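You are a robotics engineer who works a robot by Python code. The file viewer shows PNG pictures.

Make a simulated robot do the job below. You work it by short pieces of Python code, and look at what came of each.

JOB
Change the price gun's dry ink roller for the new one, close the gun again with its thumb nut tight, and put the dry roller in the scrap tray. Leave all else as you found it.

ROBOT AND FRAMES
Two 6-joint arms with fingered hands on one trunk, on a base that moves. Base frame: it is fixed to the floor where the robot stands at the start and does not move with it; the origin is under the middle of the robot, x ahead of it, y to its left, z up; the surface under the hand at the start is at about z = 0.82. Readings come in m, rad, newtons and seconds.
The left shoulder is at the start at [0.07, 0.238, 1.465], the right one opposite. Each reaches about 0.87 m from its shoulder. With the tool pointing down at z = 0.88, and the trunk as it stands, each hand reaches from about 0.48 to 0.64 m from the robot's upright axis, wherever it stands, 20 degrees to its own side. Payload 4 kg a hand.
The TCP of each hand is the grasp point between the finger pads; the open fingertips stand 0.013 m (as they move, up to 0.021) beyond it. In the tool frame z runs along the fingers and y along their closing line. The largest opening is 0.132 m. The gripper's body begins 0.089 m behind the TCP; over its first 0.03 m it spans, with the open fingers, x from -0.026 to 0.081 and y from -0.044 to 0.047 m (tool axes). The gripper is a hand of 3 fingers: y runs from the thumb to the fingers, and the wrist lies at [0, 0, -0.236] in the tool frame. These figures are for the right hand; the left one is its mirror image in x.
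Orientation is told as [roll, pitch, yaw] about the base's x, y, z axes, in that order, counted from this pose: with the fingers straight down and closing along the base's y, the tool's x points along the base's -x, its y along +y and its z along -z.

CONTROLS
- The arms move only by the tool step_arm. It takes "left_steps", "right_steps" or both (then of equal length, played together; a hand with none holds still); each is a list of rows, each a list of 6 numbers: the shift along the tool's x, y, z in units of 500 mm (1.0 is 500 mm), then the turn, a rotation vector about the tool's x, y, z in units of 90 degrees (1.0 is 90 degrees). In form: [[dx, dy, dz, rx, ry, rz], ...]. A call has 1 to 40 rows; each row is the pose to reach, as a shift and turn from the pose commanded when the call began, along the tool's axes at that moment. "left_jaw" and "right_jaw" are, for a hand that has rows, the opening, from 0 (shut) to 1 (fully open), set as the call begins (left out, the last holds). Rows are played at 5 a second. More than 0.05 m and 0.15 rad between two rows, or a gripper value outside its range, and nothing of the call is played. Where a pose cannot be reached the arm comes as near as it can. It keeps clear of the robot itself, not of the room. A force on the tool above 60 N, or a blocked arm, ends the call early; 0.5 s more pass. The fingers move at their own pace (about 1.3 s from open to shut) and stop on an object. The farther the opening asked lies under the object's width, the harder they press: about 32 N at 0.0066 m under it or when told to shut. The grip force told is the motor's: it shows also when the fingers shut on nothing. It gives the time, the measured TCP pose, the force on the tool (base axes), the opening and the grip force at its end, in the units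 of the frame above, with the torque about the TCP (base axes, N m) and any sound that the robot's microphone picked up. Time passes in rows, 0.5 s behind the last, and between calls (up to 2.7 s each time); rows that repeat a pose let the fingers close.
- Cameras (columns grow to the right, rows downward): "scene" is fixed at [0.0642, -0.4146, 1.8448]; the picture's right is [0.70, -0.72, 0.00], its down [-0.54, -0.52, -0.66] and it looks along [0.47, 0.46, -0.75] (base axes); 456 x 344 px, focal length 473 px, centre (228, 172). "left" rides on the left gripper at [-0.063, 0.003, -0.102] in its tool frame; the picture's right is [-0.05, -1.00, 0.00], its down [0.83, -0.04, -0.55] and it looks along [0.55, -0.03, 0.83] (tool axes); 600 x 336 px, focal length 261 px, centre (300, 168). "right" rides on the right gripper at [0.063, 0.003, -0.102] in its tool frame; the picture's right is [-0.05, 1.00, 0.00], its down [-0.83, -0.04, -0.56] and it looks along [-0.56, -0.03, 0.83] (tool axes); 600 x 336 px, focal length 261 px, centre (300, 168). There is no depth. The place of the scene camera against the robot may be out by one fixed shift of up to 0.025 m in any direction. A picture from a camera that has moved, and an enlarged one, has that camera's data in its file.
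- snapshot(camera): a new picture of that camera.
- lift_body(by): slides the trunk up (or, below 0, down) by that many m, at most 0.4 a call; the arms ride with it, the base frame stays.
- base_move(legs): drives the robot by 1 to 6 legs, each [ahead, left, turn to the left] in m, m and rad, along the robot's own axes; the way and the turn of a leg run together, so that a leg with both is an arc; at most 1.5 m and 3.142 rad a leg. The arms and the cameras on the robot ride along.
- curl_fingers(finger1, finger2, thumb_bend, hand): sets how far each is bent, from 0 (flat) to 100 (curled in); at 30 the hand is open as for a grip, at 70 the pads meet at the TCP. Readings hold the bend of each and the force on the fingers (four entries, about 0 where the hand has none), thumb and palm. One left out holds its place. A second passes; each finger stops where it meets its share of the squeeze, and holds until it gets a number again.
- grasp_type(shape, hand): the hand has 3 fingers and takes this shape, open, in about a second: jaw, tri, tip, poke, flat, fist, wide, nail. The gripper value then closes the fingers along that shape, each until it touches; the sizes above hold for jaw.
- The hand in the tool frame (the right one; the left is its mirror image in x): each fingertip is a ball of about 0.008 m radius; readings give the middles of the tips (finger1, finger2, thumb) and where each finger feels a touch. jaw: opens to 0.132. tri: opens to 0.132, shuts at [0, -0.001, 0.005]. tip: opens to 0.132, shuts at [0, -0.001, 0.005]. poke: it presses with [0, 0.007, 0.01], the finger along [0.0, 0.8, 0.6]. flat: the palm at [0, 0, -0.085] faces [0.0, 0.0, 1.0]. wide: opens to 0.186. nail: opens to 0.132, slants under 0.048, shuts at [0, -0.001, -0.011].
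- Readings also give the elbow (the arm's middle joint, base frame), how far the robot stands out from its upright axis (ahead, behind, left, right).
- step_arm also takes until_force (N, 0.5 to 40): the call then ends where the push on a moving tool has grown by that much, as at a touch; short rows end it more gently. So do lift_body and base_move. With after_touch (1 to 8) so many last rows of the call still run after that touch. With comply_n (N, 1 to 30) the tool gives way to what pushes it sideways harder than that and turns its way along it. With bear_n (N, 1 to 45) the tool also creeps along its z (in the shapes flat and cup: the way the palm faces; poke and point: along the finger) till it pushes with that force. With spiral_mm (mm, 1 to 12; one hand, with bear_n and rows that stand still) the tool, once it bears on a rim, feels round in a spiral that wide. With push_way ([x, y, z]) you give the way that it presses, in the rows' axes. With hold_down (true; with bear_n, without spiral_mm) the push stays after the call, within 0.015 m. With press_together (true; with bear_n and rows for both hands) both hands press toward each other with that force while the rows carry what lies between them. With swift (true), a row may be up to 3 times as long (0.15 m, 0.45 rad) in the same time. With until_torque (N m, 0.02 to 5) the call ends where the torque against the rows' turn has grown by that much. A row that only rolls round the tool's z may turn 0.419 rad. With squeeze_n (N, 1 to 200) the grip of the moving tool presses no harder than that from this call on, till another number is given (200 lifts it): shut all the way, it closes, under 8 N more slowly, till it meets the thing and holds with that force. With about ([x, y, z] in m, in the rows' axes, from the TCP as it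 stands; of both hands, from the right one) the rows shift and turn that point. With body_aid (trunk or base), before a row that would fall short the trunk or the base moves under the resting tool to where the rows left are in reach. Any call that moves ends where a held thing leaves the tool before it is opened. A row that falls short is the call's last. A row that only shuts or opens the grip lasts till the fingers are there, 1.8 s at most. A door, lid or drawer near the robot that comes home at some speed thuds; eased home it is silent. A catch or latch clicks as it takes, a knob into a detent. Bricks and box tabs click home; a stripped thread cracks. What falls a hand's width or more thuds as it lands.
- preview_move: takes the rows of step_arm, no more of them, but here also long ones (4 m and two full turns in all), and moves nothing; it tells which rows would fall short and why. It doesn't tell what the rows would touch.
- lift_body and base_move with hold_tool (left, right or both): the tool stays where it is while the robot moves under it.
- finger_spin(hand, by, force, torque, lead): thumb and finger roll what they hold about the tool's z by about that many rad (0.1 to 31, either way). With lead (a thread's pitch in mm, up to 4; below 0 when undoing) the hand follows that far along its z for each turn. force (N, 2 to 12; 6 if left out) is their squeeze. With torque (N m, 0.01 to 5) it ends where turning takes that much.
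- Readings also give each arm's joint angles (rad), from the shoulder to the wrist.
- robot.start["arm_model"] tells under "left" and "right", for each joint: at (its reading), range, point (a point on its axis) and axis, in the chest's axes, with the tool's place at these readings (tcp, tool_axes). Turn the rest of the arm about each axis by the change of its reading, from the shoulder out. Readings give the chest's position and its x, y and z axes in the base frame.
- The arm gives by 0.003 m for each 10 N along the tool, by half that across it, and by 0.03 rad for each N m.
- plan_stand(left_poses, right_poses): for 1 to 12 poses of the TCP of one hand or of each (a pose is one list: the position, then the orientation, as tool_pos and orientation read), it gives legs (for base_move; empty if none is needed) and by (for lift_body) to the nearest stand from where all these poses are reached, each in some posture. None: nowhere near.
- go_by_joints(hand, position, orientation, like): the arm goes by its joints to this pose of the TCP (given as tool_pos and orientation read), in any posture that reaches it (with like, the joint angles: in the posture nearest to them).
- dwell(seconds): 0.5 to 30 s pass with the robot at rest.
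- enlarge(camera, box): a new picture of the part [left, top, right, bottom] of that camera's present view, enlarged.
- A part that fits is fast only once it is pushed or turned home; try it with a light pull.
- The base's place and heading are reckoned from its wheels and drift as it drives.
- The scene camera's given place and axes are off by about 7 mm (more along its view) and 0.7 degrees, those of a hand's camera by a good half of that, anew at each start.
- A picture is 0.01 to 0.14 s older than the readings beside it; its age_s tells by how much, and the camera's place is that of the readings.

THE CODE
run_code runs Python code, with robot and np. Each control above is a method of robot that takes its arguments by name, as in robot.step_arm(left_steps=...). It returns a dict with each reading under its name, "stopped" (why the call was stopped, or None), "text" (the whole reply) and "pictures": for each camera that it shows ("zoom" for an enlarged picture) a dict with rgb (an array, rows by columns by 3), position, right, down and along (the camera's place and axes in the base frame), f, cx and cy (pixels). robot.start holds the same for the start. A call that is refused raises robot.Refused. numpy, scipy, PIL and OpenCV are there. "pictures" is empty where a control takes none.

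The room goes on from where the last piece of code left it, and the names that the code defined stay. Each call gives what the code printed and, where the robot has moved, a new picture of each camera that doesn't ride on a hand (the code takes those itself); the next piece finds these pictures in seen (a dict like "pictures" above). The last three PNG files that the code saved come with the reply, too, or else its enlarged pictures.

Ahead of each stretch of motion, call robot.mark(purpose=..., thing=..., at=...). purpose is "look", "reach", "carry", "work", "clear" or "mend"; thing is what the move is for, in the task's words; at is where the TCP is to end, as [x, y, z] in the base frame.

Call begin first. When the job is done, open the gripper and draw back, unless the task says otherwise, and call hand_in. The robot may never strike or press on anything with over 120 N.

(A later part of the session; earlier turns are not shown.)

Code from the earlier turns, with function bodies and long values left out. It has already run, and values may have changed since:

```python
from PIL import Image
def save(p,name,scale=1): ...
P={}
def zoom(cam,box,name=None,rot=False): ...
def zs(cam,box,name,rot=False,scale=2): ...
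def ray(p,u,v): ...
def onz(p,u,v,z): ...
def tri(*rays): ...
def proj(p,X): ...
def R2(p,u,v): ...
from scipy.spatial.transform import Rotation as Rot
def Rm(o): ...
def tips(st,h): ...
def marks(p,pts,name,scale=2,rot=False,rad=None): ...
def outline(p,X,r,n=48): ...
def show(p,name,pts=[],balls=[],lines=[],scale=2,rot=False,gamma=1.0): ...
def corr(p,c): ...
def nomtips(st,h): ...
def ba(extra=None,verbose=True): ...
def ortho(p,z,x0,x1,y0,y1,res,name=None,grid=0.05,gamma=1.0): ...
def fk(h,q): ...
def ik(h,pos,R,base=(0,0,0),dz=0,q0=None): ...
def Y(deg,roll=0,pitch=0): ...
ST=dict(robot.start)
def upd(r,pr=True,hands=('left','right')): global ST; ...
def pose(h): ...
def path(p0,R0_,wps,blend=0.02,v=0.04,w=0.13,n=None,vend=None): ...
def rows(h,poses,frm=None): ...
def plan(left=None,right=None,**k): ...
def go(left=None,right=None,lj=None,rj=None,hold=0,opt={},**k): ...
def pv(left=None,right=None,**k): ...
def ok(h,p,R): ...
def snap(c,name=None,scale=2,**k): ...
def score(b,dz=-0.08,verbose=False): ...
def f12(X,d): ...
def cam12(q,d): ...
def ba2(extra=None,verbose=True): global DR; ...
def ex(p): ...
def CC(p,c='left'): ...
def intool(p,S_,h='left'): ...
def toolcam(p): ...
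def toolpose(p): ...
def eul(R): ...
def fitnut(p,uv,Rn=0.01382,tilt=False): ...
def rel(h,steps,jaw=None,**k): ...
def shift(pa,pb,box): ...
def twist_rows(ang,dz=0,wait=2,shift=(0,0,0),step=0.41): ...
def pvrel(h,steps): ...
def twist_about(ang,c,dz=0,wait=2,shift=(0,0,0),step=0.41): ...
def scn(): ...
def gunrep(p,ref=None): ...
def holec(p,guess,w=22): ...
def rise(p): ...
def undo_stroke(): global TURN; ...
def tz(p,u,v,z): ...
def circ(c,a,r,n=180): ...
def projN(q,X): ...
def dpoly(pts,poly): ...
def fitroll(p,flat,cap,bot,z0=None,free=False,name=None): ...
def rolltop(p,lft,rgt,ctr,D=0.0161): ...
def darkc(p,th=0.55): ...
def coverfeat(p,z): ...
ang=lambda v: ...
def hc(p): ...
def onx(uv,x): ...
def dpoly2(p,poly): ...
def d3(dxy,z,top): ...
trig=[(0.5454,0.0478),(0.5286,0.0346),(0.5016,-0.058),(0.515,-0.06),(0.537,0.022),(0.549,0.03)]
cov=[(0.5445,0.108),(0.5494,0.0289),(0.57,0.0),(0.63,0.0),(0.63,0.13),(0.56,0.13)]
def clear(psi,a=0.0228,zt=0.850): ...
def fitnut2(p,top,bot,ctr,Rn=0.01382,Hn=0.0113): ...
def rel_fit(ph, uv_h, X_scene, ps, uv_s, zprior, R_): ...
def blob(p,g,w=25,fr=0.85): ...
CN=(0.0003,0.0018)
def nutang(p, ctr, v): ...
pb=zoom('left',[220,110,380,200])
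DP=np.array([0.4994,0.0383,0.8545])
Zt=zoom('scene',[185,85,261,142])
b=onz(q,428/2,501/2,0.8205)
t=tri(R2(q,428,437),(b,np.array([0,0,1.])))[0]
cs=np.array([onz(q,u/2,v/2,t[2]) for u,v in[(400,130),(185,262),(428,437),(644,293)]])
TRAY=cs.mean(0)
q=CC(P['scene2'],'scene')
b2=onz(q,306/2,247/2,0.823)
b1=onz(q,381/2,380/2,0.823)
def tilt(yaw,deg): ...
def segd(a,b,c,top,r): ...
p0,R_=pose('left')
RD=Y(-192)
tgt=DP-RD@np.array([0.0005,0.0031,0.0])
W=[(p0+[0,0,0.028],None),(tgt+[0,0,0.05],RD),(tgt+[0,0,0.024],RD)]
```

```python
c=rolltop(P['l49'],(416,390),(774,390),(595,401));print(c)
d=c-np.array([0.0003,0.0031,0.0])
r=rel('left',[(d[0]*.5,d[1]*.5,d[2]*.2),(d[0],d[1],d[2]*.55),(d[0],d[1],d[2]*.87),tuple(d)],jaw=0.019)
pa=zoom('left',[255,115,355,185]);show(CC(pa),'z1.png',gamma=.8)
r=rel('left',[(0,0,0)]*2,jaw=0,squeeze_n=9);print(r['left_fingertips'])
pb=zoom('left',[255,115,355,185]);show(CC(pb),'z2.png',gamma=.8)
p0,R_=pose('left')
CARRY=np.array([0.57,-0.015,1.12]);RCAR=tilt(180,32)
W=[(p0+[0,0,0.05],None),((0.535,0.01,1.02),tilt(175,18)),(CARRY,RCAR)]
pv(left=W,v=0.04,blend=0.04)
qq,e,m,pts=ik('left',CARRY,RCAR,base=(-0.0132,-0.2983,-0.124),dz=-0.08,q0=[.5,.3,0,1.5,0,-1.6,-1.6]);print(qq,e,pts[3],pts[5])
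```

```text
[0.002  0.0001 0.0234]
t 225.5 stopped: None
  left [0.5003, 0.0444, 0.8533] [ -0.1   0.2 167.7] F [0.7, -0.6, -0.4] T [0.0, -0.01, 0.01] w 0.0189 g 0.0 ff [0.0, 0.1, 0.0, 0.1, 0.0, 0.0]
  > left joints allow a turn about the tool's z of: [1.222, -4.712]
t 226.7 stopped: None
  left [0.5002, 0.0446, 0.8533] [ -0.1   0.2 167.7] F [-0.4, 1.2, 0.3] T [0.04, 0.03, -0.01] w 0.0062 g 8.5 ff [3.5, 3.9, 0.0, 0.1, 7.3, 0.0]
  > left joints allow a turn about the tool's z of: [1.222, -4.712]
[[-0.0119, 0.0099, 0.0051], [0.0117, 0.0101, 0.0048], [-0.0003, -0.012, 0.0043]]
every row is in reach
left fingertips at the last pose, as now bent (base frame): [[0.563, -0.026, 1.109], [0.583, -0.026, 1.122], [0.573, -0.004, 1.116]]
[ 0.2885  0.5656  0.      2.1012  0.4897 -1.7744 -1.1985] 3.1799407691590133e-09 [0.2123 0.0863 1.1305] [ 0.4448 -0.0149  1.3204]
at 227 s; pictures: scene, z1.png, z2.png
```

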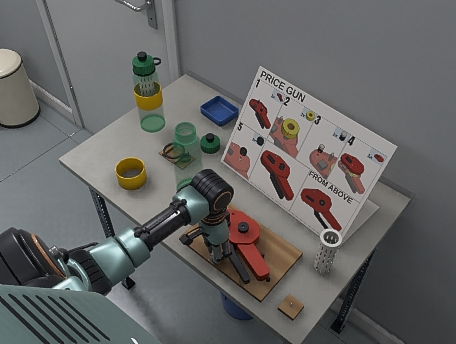

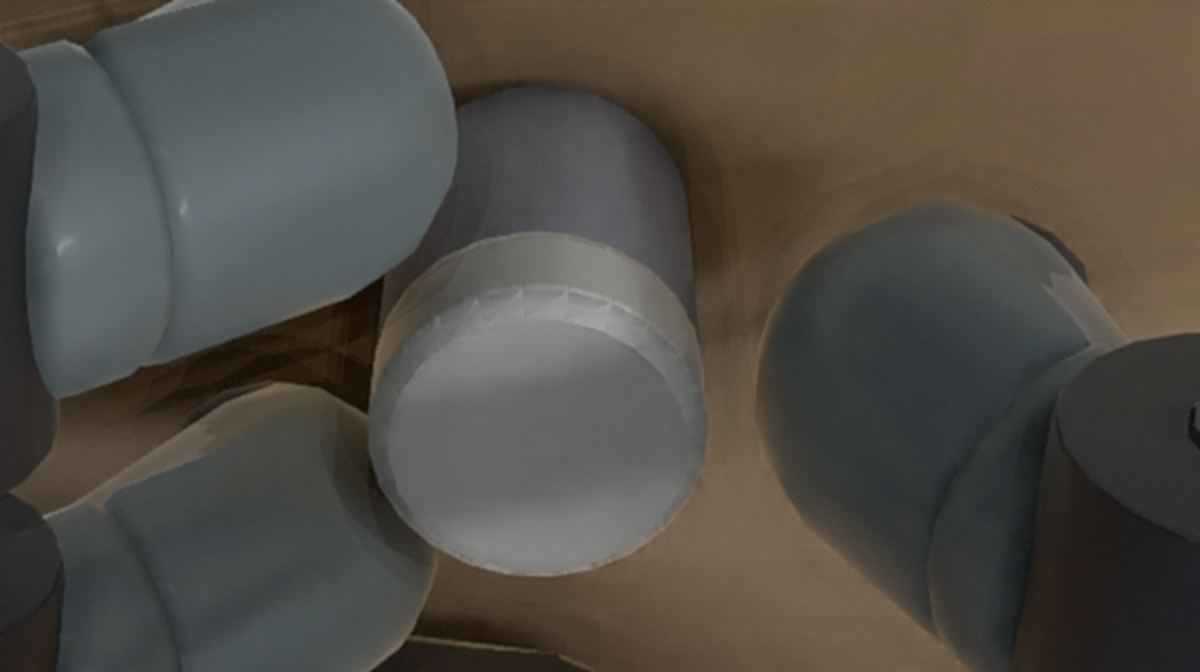

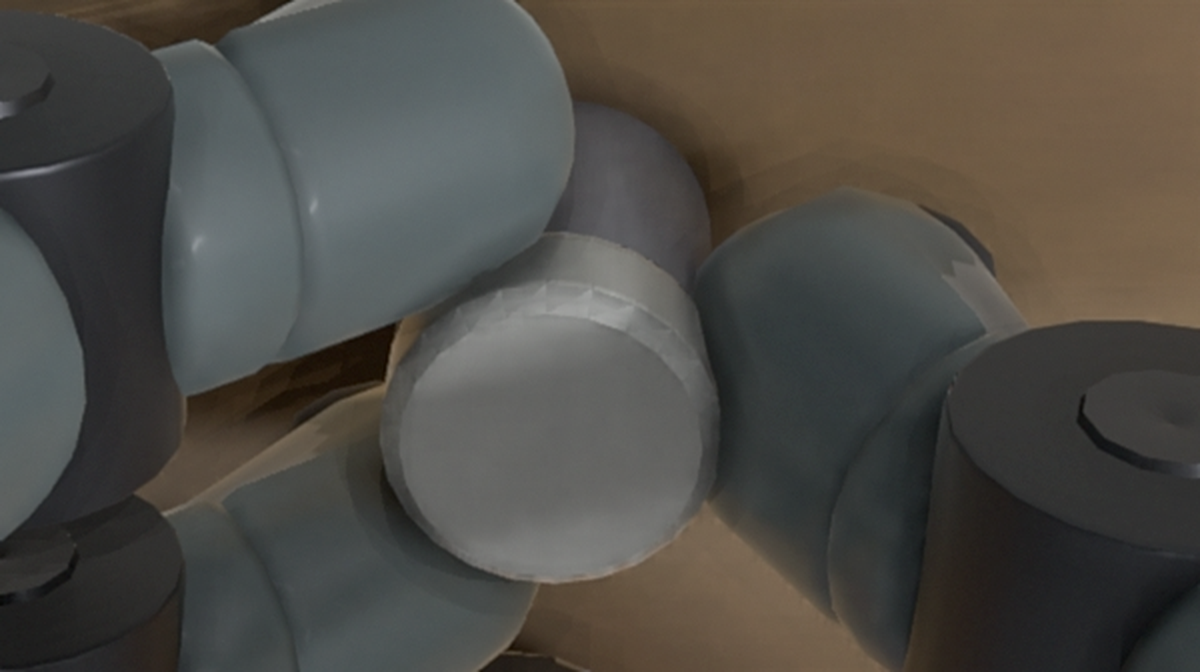

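```python
robot.mark(purpose='carry',thing='dry ink roller',at=[0.885,0.41,0.852])
r=go(left=W,v=0.04,blend=0.04)
assert r['stopped'] is None and r['left_grip_force']>5 and r['left_width']>0.003 and r['left_tool_pos'][2]>1.11
r=upd(robot.base_move(legs=[[0.161,0.431,0.0]]));print(r['robot x, y, heading'],r['left_elbow'],r['left_joint angles'])
P['l50']=snap('left','z1.png');P['s50']=snap('scene','z2.png');P['r50']=snap('right','z3.png')
```

```text
t 229.0 stopped: None
  left [0.5713, -0.016, 1.121] [  -0.2   31.9 -179.8] F [-1.0, -0.4, -0.4] T [0.01, -0.01, 0.02] w 0.0054 g 9.6 ff [4.0, 4.7, 0.0, 0.0, 7.7, 0.0]
  > left joints allow a turn about the tool's z of: [1.745, -4.189]
t 232.2 stopped: None
  left [0.7744, 0.3982, 1.118] [  -0.1   31.9 -178.9] F [0.6, -0.4, -0.9] T [0.01, -0.01, 0.02] w 0.0054 g 9.2 ff [4.1, 4.7, 0.1, 0.1, 7.7, 0.0]
  right [0.7662, -0.1298, 1.0128] [-0.2  0.1 -6.1] F [-0.5, 0.5, 0.0] T [-0.06, 0.0, 0.01] w 0.1319 g 0.0 ff [0.0, 0.0, 0.0, 0.0, 0.0, 0.0]
[0.2019, 0.1028, -0.105] [0.4143, 0.4933, 1.1318] [0.271, 0.569, 0.0, 2.126, 0.487, -1.78, -1.185]
at 232 s; pictures: scene, z1.png, z2.png, z3.png
```

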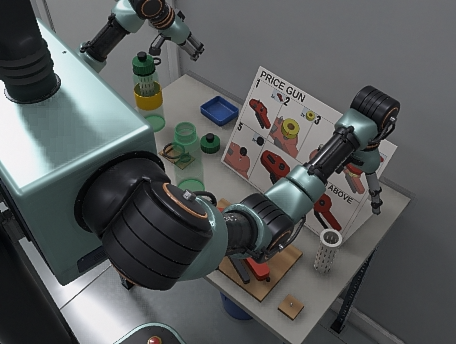

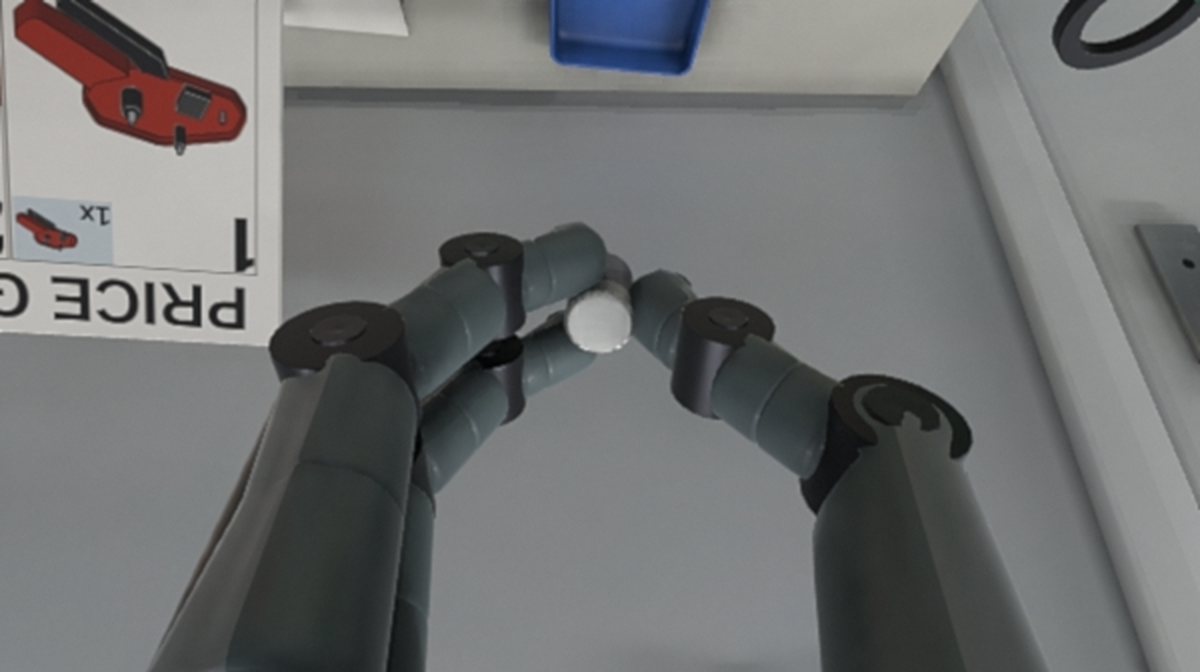

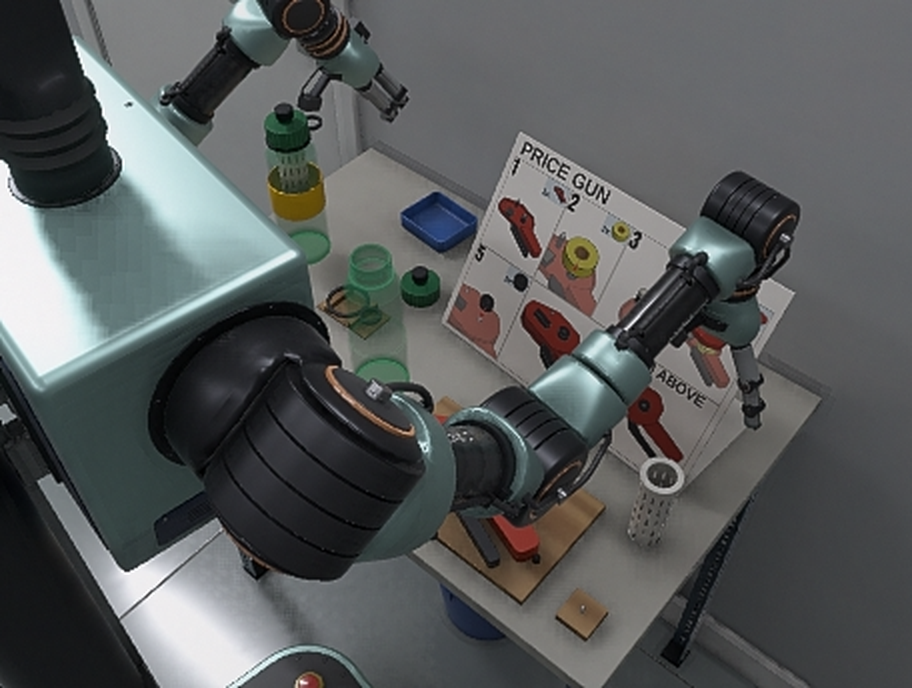

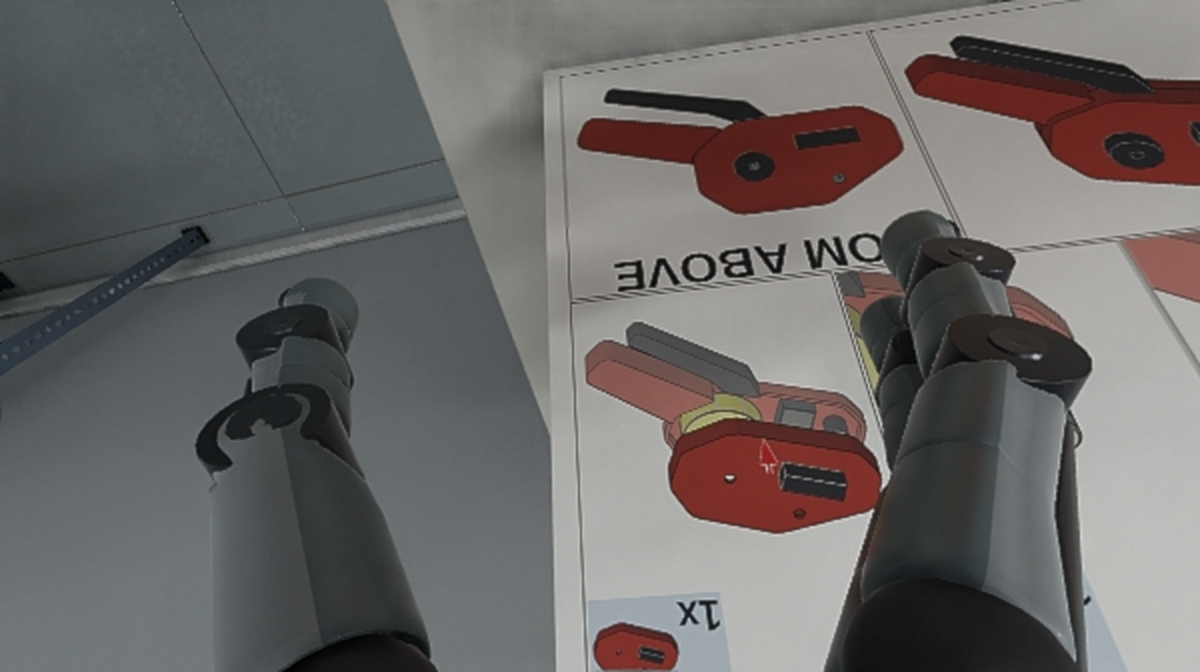

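```python
q=CC(P['l50']);a_=[onz(q,u/2,v/2,0.843) for u,v in[(554,64),(689,74)]];print(a_,cs[3],cs[0])
DD=(np.mean(a_,0)-(cs[3]+cs[0])/2);print('drift',DD)
ring,e=tri(R2(q,1135,18),R2(CC(P['s50'],'scene'),313,122));print('ring',ring,e)
B3=tuple(ST['robot x, y, heading'])
TT=np.array([0.884,0.407,0.0])+DD*[1,1,0];RT=tilt(180,10)
W=[((TT[0]-0.02,TT[1]-0.008,1.03),tilt(180,20)),(TT+[0,0,0.92],RT),(TT+[0,0,0.872],RT)]
q0=ST['left_joint angles']
for p,R in path(*pose('left'),W,v=0.04,blend=0.04)+[(TT+[0,0,0.848],RT)]:
    qq,e,m,pts=ik('left',p,R,base=B3,dz=-0.08,q0=q0);q0=qq
    print(p.round(3),qq[[0,1,3]].round(2),'err %.4f'%e,'gap b1 %.3f b2 %.3f ring %.3f'%(segd(pts[3],pts[5],b1,1.052,.038)-.058,segd(pts[3],pts[5],b2,1.082,.04)-.058,segd(pts[3],pts[5],ring,ring[2]+.005,.018)-.058))
pv(left=W+[(TT+[0,0,0.846],RT)],v=0.04,blend=0.04)
```

```text
[array([0.9285, 0.3636, 0.843 ]), array([0.9289, 0.4605, 0.843 ])] [0.9269 0.3687 0.8431] [0.9286 0.4626 0.8431]
drift [ 0.0009 -0.0036 -0.0001]
ring [0.7462 0.5232 1.0415] [0.00026687627012919753, 0.00026687627012928996]
[0.784 0.398 1.109] [0.3  0.54 2.06] err 0.0000 gap b1 0.177 b2 0.142 ring 0.207
[0.809 0.397 1.085] [0.36 0.45 1.91] err 0.0000 gap b1 0.152 b2 0.124 ring 0.185
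[0.836 0.396 1.058] [0.44 0.37 1.72] err 0.0000 gap b1 0.129 b2 0.107 ring 0.164
[0.859 0.396 1.029] [0.52 0.32 1.52] err 0.0000 gap b1 0.114 b2 0.094 ring 0.146
[0.871 0.398 0.995] [0.57 0.29 1.34] err 0.0000 gap b1 0.103 b2 0.082 ring 0.128
[0.878 0.401 0.957] [0.62 0.26 1.15] err 0.0000 gap b1 0.096 b2 0.070 ring 0.110
[0.884 0.403 0.92 ] [0.7  0.24 0.92] err 0.0000 gap b1 0.093 b2 0.063 ring 0.095
[0.885 0.403 0.885] [0.72 0.23 0.78] err 0.0000 gap b1 0.086 b2 0.053 ring 0.079
[0.885 0.403 0.872] [0.73 0.22 0.71] err 0.0000 gap b1 0.084 b2 0.051 ring 0.074
[0.885 0.403 0.848] [0.78 0.21 0.55] err 0.0000 gap b1 0.083 b2 0.048 ring 0.067
every row is in reach
left fingertips at the last pose, as now bent (base frame): [[0.874, 0.393, 0.84], [0.898, 0.392, 0.844], [0.886, 0.413, 0.843]]
at 232 s; pictures: scene
```

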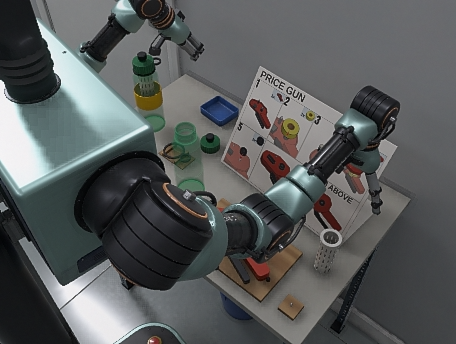

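```python
TT=np.array([0.885,0.412,0.0]);RT=tilt(180,8)
W=[((TT[0]-0.02,0.400,1.03),tilt(180,19)),(TT+[0,0,0.92],RT),(TT+[0,0,0.858],RT)]
pv(left=W+[(TT+[0,0,0.842],RT)],v=0.04,blend=0.04)
r=go(left=W,v=0.038,blend=0.04)
p0,R_=pose('left');dn=R_.T@np.array([0,0,-1.])
r=rel('left',[tuple(dn*z) for z in np.arange(0.003,0.0181,0.003)],until_force=2.0)
pa=snap('left','z1.png');pb=zoom('scene',[185,75,276,143]);show(CC(pb,'scene'),'z2.png',gamma=.8)
```

```text
every row is in reach
left fingertips at the last pose, as now bent (base frame): [[0.874, 0.402, 0.837], [0.898, 0.401, 0.84], [0.885, 0.422, 0.839]]
t 235.3 stopped: None
  left [0.885, 0.4096, 0.8596] [  0.    8.2 179.9] F [0.2, 1.1, -0.3] T [-0.01, -0.01, -0.01] w 0.0053 g 8.9 ff [3.8, 6.0, 0.0, 0.0, 7.4, 0.0]
  > left joints allow a turn about the tool's z of: [1.222, -4.538]
t 237.2 stopped: stopped in row 6 (left hand): the force on the tool changed by as much as was asked; the commanded pose now lies on the row's line, as far along as the tool got
  left [0.8847, 0.4113, 0.8434] [  0.    8.2 179.9] F [-0.2, -0.4, -0.5] T [0.04, 0.02, -0.01] w 0.006 g 9.6 ff [4.7, 6.6, 0.1, 0.0, 7.5, 0.1]
  > left joints allow a turn about the tool's z of: [1.222, -4.712]
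  > stopped in row 6 (left hand): the force on the tool changed by as much as was asked; the commanded pose now lies on the row's line, as far along as the tool got
at 237 s; pictures: scene, z1.png, z2.png
```

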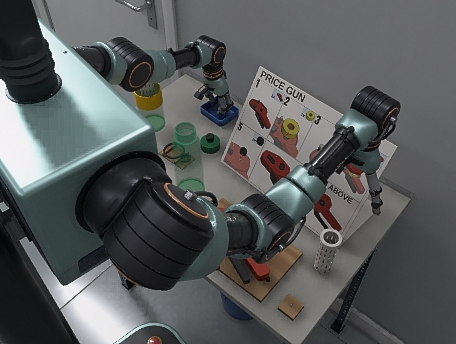

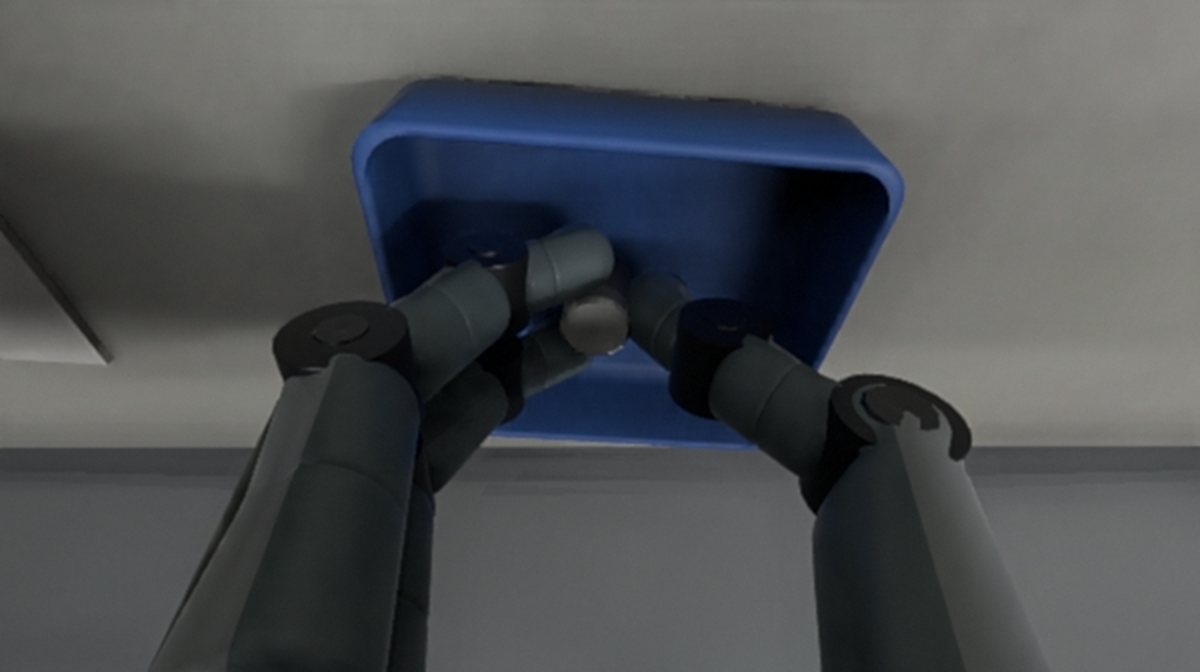

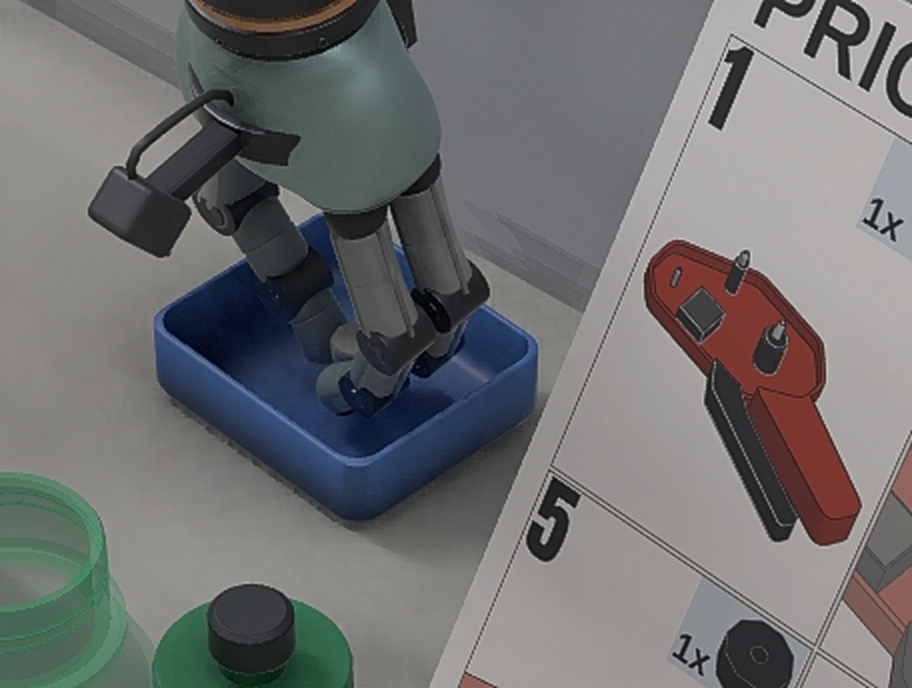

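```python
p0,R_=pose('left')
robot.mark(purpose='clear',thing='dry ink roller',at=[0.79,0.40,1.12])
dn=R_.T@np.array([0,0,-1.])
r=rel('left',[(0,0,0)]*3+[tuple(-dn*z) for z in(0.006,0.02,0.04,0.06)],jaw=0.02)
pa=snap('left','z1.png',gamma=.8)
W=[((0.875,0.40,1.0),tilt(180,16)),((0.79,0.395,1.125),tilt(180,32))]
r=go(left=W,v=0.04,blend=0.04,lj=0.132)
pb=zoom('scene',[185,85,261,142]);show(CC(pb,'scene'),'z2.png',gamma=.8)
```

```text
t 240.4 stopped: None
  left [0.8848, 0.4109, 0.9049] [ -0.2   7.9 180. ] F [0.0, 0.4, 1.0] T [-0.02, 0.01, 0.02] w 0.0202 g 0.0 ff [0.0, 0.0, 0.0, 0.0, 0.1, 0.0]
  > left joints allow a turn about the tool's z of: [1.222, -4.538]
t 242.5 stopped: None
  left [0.7909, 0.3953, 1.1279] [   0.   32. -180.] F [0.1, 0.3, -0.1] T [0.01, 0.02, 0.02] w 0.1315 g 0.0 ff [0.1, 0.1, 0.0, 0.1, 0.0, 0.1]
  > left joints allow a turn about the tool's z of: [1.745, -4.189]
at 242 s; pictures: scene, z1.png, z2.png
```

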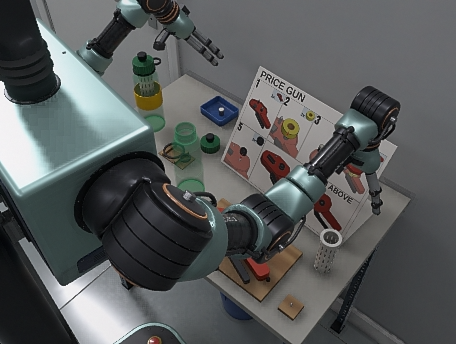

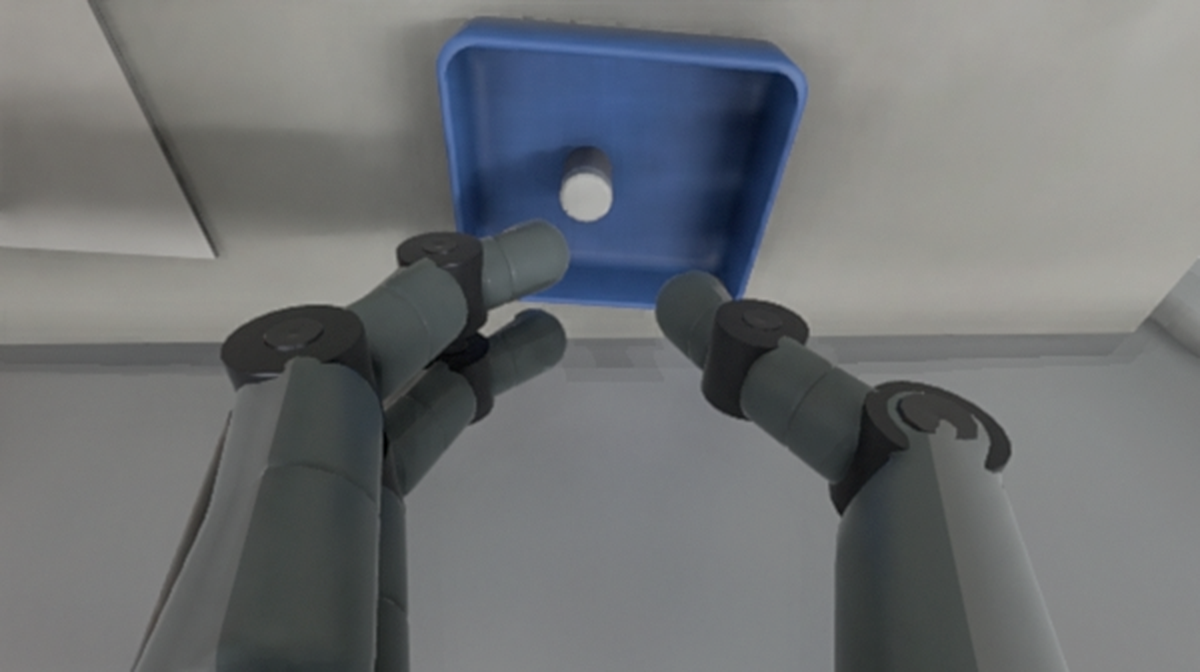

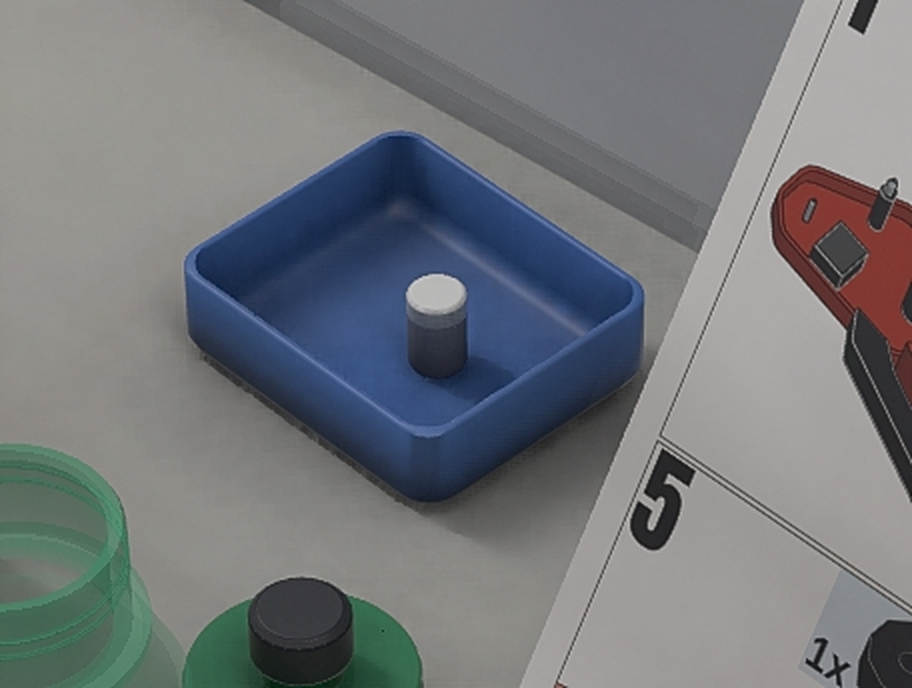

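```python
robot.mark(purpose='clear',thing='price gun',at=[0.33,0.395,1.128])
r=upd(robot.base_move(legs=[[-0.457,-0.048,0.0]]))
p=snap('scene','z1.png')
pb=zoom('scene',[195,190,295,290]);show(CC(pb,'scene'),'z2.png',gamma=.8)
a0=np.asarray(P['scene1']['rgb']).astype(int);a2=np.asarray(P['scene2']['rgb']).astype(int);a1=np.asarray(p['rgb']).astype(int)
df=np.minimum(np.abs(a0-a1).max(2),np.abs(a2-a1).max(2))
Image.fromarray(np.clip(df*4,0,255).astype(np.uint8)).resize((912,688)).save('z3.png')
```

```text
t 245.9 stopped: None
  left [0.3273, 0.4001, 1.1272] [   0.1   31.9 -179.6] F [-1.0, -0.5, -0.4] T [0.02, 0.04, 0.02] w 0.1315 g 0.0 ff [0.0, 0.0, 0.0, 0.0, 0.1, 0.0]
  right [0.3021, -0.1284, 1.012] [-0.1  0.1 -5.7] F [0.4, 0.2, -1.1] T [-0.01, 0.02, 0.01] w 0.1319 g 0.1 ff [0.0, 0.1, 0.0, 0.0, 0.0, 0.0]
at 246 s; pictures: scene, z1.png, z2.png, z3.png
```

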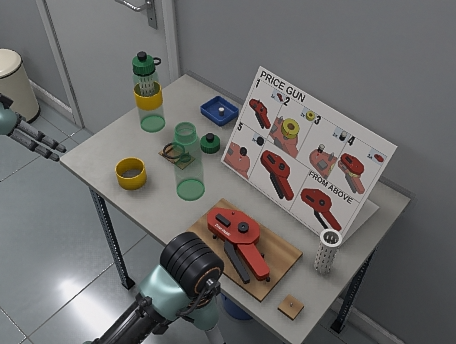

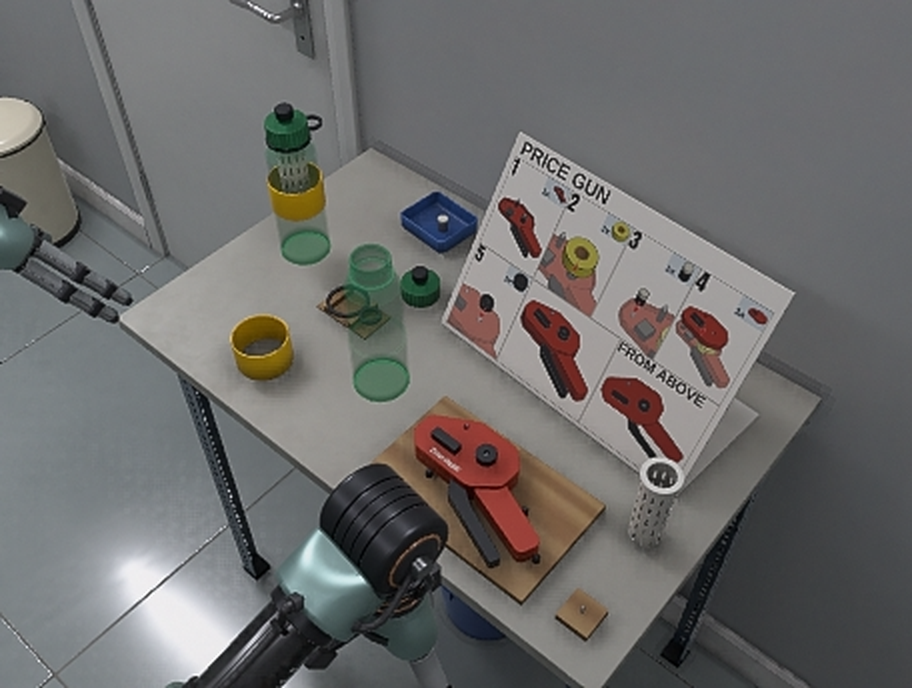

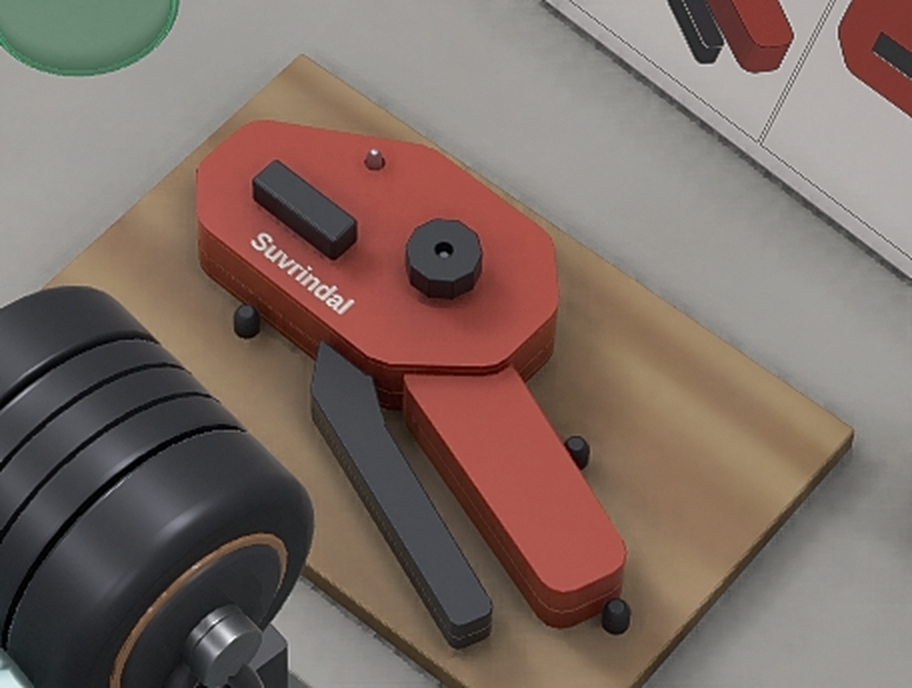

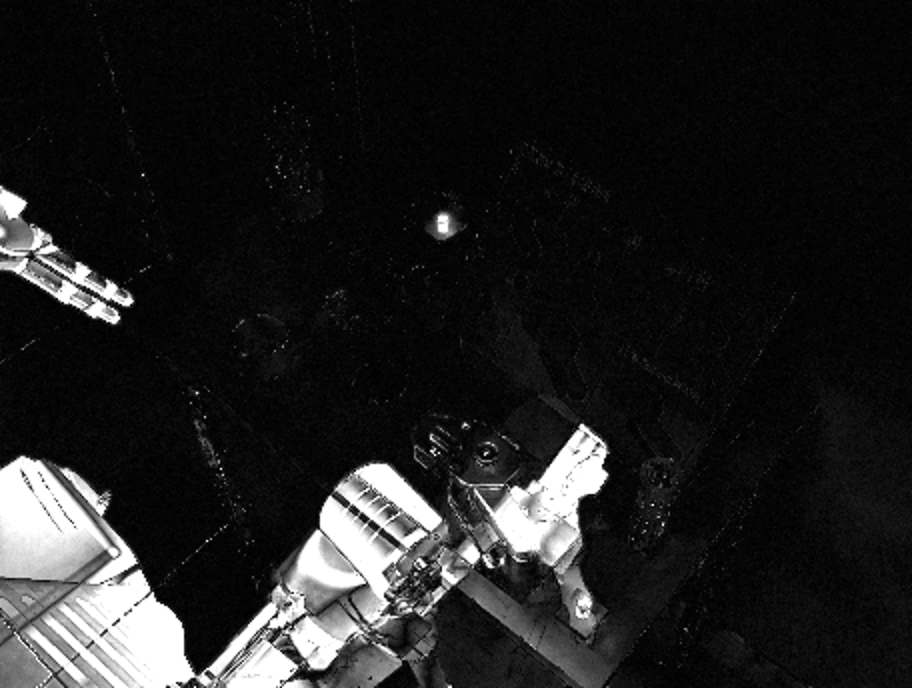

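Request:
hand_in()

```text
Handed in.
```

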